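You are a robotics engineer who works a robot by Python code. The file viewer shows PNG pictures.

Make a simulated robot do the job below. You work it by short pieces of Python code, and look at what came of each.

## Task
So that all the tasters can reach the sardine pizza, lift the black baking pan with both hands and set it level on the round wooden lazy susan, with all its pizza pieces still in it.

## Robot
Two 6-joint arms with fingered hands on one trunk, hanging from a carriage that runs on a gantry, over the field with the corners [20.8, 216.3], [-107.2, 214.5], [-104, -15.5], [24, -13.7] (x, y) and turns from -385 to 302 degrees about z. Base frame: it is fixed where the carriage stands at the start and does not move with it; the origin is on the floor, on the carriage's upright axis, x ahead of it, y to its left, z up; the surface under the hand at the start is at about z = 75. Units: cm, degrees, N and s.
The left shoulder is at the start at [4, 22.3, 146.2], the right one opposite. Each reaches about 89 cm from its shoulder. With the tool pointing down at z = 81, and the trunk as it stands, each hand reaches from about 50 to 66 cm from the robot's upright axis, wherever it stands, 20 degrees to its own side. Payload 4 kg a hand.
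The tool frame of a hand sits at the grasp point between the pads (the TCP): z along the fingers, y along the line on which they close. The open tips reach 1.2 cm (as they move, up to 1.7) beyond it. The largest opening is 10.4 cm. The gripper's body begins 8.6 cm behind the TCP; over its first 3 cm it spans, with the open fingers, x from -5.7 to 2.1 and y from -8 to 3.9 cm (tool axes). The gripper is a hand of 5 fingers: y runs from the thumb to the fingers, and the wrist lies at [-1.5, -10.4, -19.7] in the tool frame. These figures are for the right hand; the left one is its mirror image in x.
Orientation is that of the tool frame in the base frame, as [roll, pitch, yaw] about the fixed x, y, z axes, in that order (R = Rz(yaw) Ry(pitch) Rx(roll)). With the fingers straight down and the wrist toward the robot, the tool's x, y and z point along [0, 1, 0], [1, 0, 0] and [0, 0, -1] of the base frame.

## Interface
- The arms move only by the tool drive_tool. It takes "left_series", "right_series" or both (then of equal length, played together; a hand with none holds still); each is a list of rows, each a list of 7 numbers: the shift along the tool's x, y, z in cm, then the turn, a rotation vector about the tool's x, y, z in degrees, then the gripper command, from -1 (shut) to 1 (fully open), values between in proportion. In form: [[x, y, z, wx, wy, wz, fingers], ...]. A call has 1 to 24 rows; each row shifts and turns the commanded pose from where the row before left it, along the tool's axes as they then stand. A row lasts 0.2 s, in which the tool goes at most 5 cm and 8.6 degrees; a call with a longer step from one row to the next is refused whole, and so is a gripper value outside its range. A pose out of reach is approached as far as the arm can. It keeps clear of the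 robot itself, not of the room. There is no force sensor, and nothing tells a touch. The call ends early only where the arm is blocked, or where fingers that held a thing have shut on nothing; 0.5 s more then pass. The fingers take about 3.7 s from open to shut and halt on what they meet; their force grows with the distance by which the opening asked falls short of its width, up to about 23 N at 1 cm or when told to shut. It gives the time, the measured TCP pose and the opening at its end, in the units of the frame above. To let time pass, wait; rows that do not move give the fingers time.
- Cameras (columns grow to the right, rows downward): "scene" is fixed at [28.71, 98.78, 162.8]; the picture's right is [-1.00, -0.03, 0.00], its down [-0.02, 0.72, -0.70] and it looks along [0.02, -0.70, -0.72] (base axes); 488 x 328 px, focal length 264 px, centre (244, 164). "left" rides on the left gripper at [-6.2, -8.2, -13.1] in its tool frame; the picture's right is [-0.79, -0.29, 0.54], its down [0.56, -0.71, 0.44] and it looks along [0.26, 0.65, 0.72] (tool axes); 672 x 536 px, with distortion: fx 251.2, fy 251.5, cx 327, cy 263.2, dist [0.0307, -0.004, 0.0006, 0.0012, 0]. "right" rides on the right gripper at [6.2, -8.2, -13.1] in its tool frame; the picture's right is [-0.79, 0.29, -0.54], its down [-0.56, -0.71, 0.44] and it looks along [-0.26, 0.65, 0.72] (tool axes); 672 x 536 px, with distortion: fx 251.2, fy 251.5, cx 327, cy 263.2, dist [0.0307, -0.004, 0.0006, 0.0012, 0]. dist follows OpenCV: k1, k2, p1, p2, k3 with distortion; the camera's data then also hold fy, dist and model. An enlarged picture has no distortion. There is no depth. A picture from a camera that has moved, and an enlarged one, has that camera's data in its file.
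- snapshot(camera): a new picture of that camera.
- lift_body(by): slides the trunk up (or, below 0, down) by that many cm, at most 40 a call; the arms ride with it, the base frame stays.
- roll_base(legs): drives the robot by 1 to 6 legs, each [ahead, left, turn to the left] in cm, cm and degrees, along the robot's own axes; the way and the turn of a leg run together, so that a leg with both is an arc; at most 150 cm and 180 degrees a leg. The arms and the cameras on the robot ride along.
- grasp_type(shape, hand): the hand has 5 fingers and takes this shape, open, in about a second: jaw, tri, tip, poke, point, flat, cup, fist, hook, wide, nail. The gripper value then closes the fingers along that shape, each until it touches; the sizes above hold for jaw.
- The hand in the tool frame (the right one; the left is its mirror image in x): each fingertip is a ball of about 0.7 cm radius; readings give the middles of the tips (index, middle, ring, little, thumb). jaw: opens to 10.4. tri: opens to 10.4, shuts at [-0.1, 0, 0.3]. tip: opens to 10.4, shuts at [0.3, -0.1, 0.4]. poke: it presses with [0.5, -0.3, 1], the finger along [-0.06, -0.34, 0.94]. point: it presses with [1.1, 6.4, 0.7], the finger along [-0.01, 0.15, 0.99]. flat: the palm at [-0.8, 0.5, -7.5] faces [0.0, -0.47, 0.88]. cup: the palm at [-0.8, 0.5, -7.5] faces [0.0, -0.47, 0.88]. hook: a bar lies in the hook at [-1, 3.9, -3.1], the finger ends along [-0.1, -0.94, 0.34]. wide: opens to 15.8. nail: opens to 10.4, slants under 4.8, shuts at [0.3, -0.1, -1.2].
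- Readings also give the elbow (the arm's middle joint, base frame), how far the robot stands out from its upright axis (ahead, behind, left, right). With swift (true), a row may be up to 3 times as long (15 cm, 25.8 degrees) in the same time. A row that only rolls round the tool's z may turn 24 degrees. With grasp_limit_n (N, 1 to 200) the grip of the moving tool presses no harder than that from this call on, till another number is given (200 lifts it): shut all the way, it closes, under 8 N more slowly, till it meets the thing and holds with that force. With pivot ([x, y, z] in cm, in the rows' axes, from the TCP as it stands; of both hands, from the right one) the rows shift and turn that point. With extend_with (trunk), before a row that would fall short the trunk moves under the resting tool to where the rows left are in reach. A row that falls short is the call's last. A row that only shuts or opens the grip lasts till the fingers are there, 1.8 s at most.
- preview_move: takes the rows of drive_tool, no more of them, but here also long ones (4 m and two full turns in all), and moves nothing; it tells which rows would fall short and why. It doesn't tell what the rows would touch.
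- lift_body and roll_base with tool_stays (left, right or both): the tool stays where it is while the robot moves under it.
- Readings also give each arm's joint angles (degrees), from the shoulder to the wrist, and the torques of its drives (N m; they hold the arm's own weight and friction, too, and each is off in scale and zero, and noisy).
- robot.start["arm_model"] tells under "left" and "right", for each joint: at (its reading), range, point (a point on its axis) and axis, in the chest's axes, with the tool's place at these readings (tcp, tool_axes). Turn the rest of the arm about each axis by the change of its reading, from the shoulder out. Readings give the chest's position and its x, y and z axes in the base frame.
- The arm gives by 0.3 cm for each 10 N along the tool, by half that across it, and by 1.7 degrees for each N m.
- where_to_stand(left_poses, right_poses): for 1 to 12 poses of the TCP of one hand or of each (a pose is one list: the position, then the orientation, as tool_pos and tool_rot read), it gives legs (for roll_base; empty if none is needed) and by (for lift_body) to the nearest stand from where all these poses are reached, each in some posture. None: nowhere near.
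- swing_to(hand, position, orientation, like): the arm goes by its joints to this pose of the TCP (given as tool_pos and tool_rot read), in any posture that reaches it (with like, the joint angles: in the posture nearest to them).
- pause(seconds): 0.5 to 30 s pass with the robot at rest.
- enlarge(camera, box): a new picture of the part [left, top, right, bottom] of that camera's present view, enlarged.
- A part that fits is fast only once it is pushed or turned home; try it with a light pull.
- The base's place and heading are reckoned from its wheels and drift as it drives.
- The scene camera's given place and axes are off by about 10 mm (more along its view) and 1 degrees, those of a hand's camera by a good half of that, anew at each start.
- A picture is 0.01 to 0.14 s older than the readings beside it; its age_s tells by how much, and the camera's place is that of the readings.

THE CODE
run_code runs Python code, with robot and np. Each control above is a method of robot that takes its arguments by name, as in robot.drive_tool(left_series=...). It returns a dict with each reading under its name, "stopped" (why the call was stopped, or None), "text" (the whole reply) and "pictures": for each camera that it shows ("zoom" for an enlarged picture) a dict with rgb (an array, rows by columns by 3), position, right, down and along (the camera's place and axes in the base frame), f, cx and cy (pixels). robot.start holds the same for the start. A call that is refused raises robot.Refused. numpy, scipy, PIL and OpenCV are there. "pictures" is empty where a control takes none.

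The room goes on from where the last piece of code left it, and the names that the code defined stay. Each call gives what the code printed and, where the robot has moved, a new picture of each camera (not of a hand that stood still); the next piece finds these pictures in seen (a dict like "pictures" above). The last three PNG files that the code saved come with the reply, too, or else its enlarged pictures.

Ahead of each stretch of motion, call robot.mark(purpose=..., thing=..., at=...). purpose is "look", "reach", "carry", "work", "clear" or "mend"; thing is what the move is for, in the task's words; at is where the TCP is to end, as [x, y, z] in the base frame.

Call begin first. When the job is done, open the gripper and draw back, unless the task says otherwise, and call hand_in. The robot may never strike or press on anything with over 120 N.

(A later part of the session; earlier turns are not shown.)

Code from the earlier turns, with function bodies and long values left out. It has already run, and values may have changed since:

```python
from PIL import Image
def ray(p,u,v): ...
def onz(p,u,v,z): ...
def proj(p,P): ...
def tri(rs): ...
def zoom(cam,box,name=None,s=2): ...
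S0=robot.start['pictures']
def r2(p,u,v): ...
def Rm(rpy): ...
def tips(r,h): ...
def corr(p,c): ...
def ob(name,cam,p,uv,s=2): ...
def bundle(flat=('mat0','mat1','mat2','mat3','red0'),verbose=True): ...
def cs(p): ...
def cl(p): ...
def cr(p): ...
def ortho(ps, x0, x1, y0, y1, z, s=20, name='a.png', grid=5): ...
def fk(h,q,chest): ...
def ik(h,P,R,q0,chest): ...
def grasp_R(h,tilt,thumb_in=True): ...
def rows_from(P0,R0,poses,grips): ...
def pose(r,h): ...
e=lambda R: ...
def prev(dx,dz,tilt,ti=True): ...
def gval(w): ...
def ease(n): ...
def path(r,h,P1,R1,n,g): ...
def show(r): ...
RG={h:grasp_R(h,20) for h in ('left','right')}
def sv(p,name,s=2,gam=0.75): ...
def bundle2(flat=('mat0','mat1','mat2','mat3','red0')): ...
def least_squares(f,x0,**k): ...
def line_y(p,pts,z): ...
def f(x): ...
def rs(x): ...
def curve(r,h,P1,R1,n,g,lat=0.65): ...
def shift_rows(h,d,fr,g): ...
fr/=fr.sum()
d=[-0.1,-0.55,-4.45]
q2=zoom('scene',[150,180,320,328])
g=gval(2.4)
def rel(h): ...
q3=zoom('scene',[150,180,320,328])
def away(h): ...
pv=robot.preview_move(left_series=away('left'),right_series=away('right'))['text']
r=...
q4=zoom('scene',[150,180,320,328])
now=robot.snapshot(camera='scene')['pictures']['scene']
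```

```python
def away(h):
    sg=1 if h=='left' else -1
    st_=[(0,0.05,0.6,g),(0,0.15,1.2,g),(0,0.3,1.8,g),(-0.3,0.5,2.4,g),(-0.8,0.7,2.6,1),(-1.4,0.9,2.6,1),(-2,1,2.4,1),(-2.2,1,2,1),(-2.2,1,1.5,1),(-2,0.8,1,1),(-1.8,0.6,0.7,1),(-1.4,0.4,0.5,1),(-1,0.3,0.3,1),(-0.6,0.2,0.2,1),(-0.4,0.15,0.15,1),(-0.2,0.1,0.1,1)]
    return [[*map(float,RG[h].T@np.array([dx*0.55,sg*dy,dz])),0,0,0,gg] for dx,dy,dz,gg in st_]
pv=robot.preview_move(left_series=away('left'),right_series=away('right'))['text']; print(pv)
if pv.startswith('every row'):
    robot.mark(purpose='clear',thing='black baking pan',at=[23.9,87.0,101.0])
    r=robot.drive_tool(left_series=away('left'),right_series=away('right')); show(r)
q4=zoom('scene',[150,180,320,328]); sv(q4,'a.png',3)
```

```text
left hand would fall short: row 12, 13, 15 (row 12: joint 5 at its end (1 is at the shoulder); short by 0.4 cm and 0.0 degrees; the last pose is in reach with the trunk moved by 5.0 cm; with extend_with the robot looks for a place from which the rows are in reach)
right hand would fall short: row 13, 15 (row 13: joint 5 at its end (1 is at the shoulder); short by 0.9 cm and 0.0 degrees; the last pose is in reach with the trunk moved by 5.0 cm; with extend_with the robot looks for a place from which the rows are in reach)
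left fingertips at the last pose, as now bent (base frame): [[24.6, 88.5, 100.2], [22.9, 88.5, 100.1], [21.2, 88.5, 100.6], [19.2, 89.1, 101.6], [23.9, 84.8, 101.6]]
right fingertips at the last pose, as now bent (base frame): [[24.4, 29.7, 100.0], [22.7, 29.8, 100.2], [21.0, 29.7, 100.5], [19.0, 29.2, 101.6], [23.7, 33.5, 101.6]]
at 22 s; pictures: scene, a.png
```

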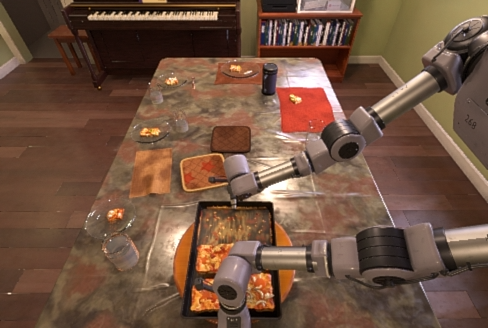

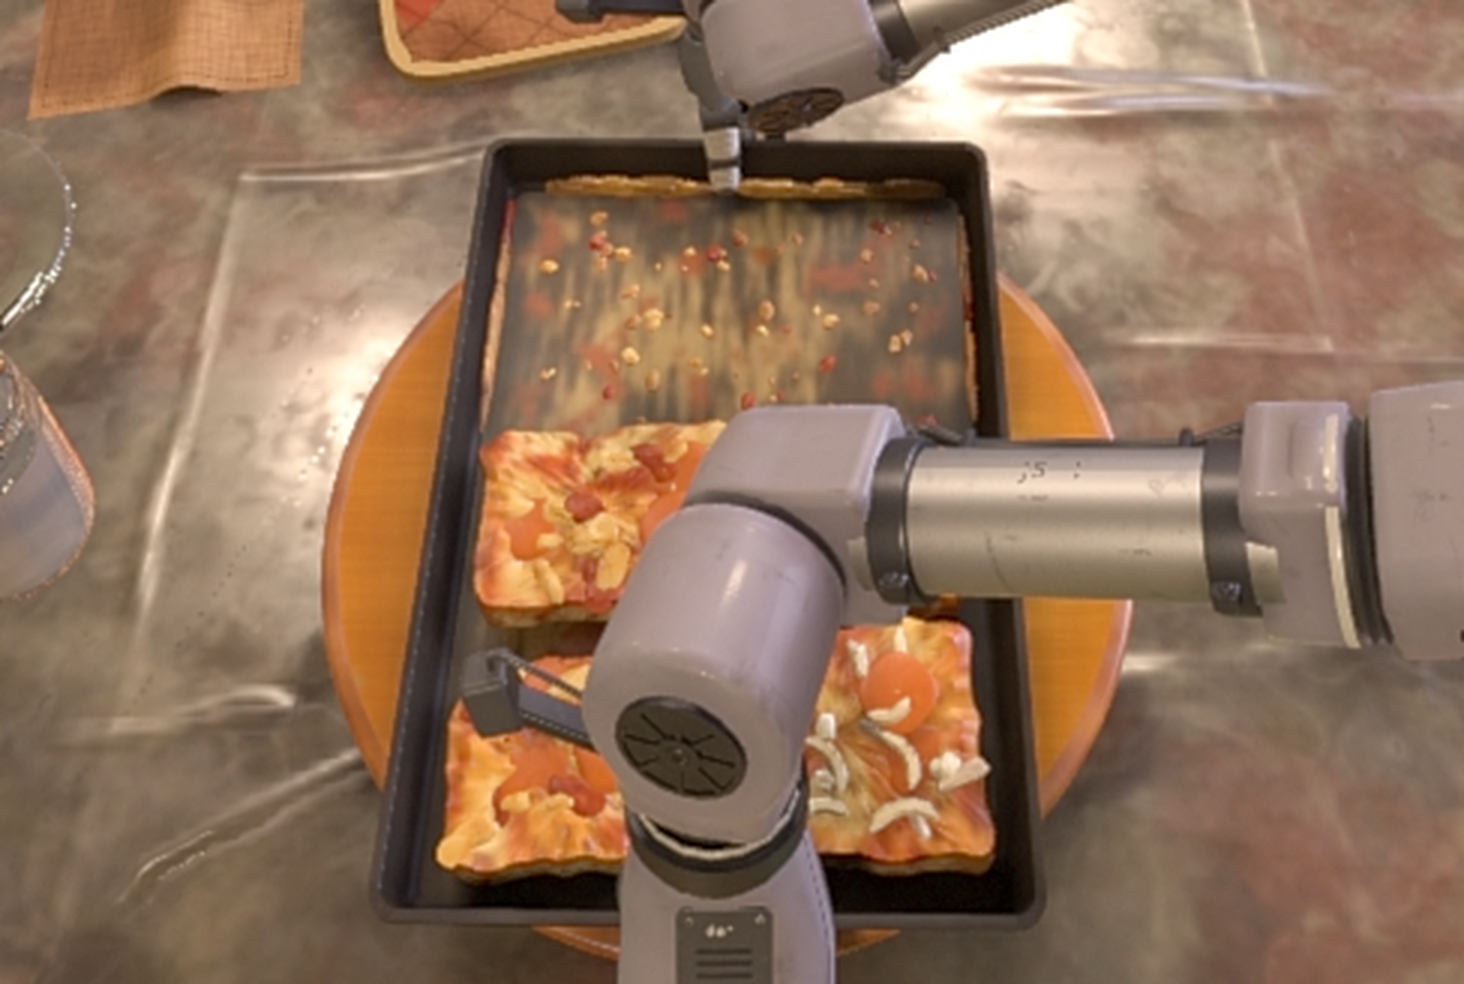

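```python
def away(h):
    sg=1 if h=='left' else -1
    st_=[(0,0.05,0.6,g),(0,0.1,1.2,g),(0,0.25,1.8,g),(-0.3,0.5,2.4,g),(-0.8,0.7,2.6,1),(-1.4,0.9,2.6,1),(-2,1,2.4,1),(-2.2,1,2,1),(-2.2,1,1.5,1),(-2,0.8,1,1),(-1.8,0.6,0.7,1),(-1.4,0.4,0.5,1),(-1,0.3,0.3,1),(-0.6,0.2,0.2,1),(-0.4,0.15,0.15,1),(-0.2,0.1,0.1,1)]
    return [[*map(float,RG[h].T@np.array([dx*0.35,sg*dy,dz*0.85])),0,0,0,gg] for dx,dy,dz,gg in st_]
pv=robot.preview_move(left_series=away('left'),right_series=away('right'))['text']; print(pv)
if pv.startswith('every row'):
    robot.mark(purpose='clear',thing='black baking pan',at=[27.2,87.0,98.0])
    r=robot.drive_tool(left_series=away('left'),right_series=away('right')); show(r)
    q4=zoom('scene',[150,180,320,328]); sv(q4,'a.png',3)
```

```text
every row is in reach
left fingertips at the last pose, as now bent (base frame): [[27.8, 88.4, 97.2], [26.1, 88.4, 97.2], [24.4, 88.3, 97.6], [22.4, 88.9, 98.6], [27.1, 84.7, 98.6]]
right fingertips at the last pose, as now bent (base frame): [[27.7, 29.8, 97.0], [26.0, 29.9, 97.1], [24.3, 29.8, 97.5], [22.3, 29.3, 98.6], [27.0, 33.6, 98.6]]
stopped None
time 25.5
left_tool_pos [27.03, 86.82, 97.99]
left_tool_rot [-160.0, 0.4, -179.9]
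left_width 9.76
right_tool_pos [26.98, 31.43, 98.01]
right_tool_rot [-160.1, 0.0, -0.4]
right_width 9.83
left_fingertips [[-1.01, 5.73, 0.46], [1.04, 5.95, 0.42], [3.08, 5.9, 0.02], [5.49, 5.47, -1.84], [-0.02, -5.92, 0.13]]
right_fingertips [[1.09, 5.52, 0.44], [-0.95, 5.95, 0.42], [-3.1, 5.85, 0.08], [-5.56, 5.42, -1.77], [0.0, -5.89, 0.11]]
left_joint angles [28.5, -4.9, 0.0, 83.5, -23.0, -111.0, 84.2]
right_joint angles [29.0, -5.0, 0.0, 82.9, -23.1, -111.1, 83.9]
left_joint torques [17.14, -0.35, 0.11, 5.1, -1.15, 0.04, -0.01]
right_joint torques [11.88, -1.01, -0.25, 9.5, -1.45, -0.1, -0.03]
robot x, y, heading [-26.95, 59.5, -0.1]
chest position [-26.82, 59.56, 138.1]
at 26 s; pictures: scene, right, left, a.png
```

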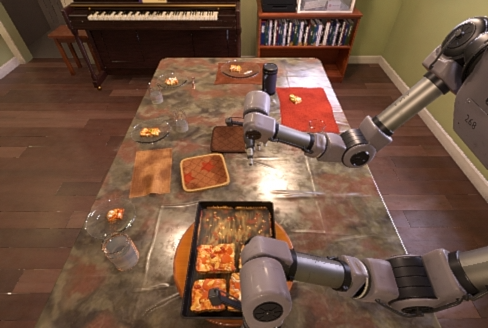

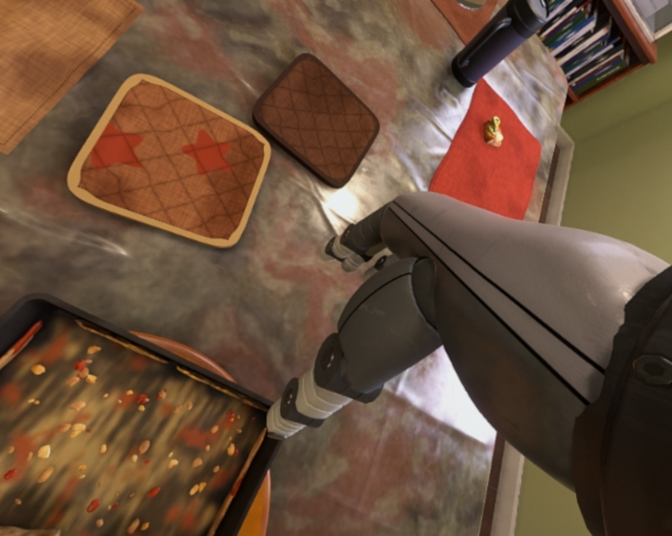

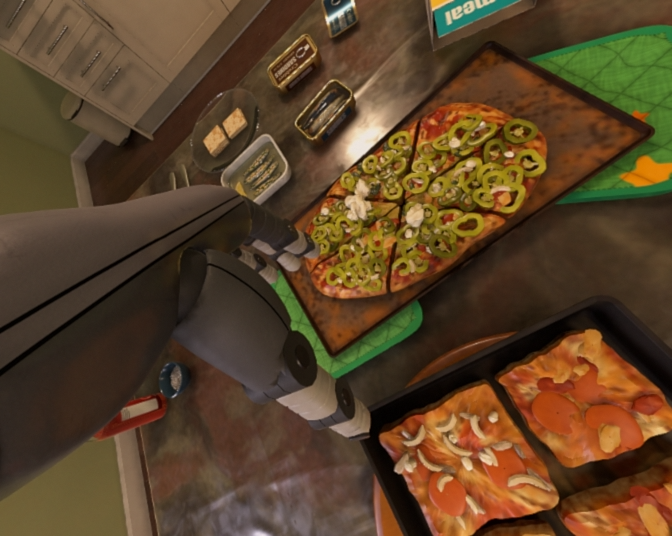

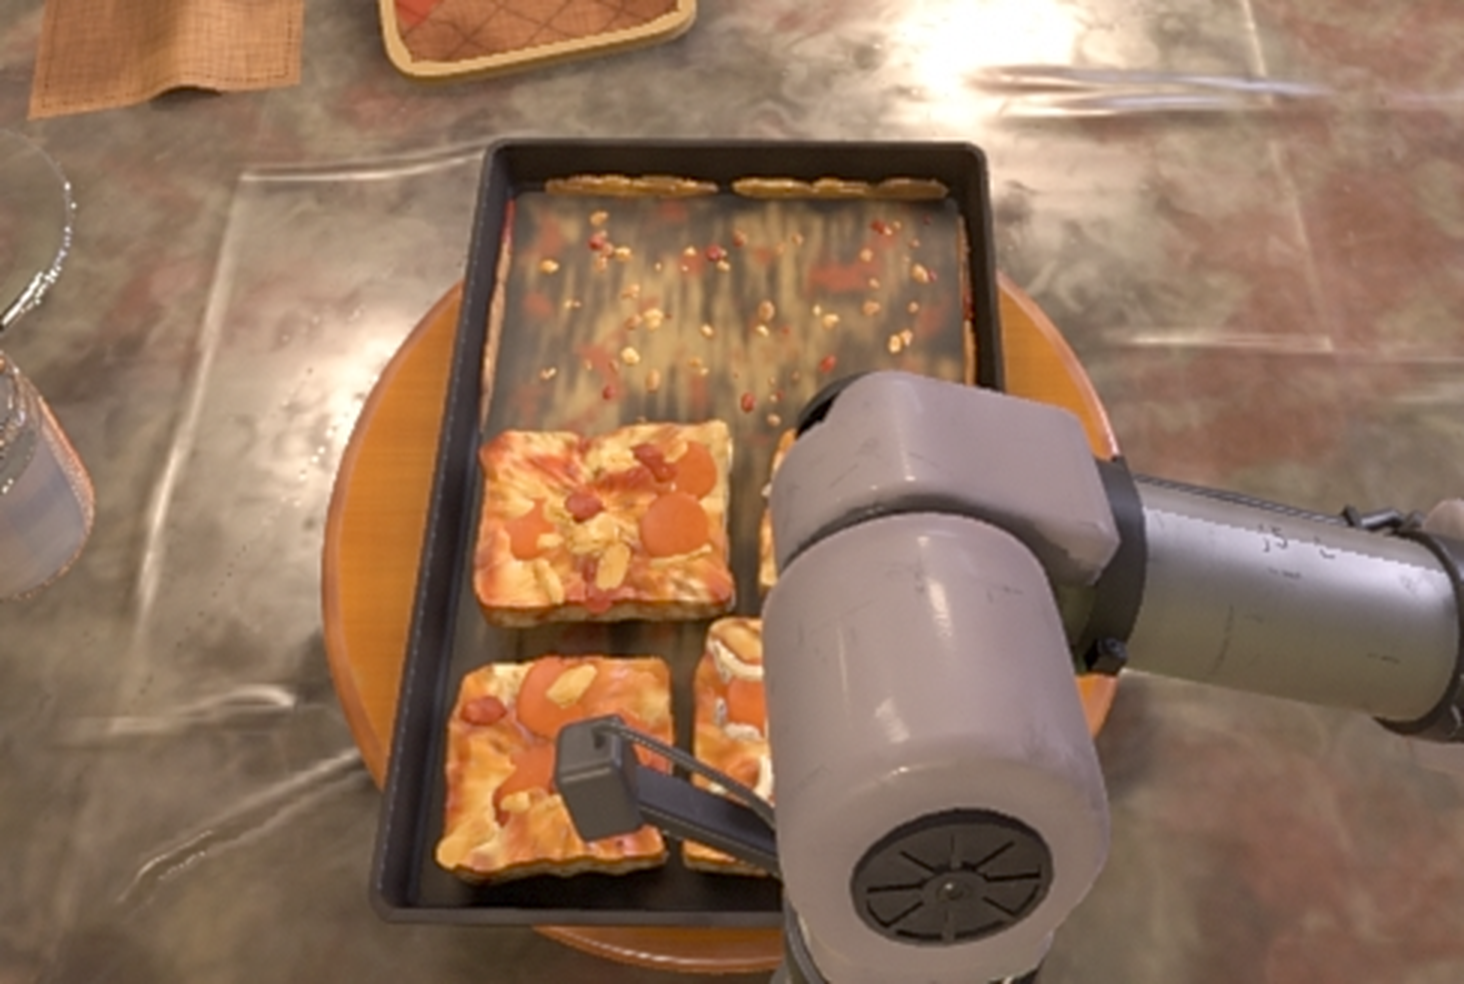

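```python
E=[((600,139),'yr'),((900,141),'yr'),((470,250),'xf'),((386,780),'xf'),((995,250),'xn'),((480,923),'yl'),((750,925),'yl')]
for (u,v),k in E: print(k,onz(cs(q4),u/3,v/3,82.55).round(2))
for (u,v),k in [((1039,800),'xn'),((950,927),'yl')]: print(k,onz(cs(q3),u/3,v/3,82.55).round(2))
```

```text
yr [39.63 39.82 82.55]
yr [22.88 39.75 82.55]
xf [45.9  47.1  82.55]
xf [45.85 73.35 82.55]
xn [18.07 46.76 82.55]
yl [41.12 78.71 82.55]
yl [30.19 78.66 82.55]
xn [18.08 73.82 82.55]
yl [22.09 78.63 82.55]
at 26 s; pictures: none, as the robot has not moved
```

Request:
hand_in()

```text
Handed in.
```

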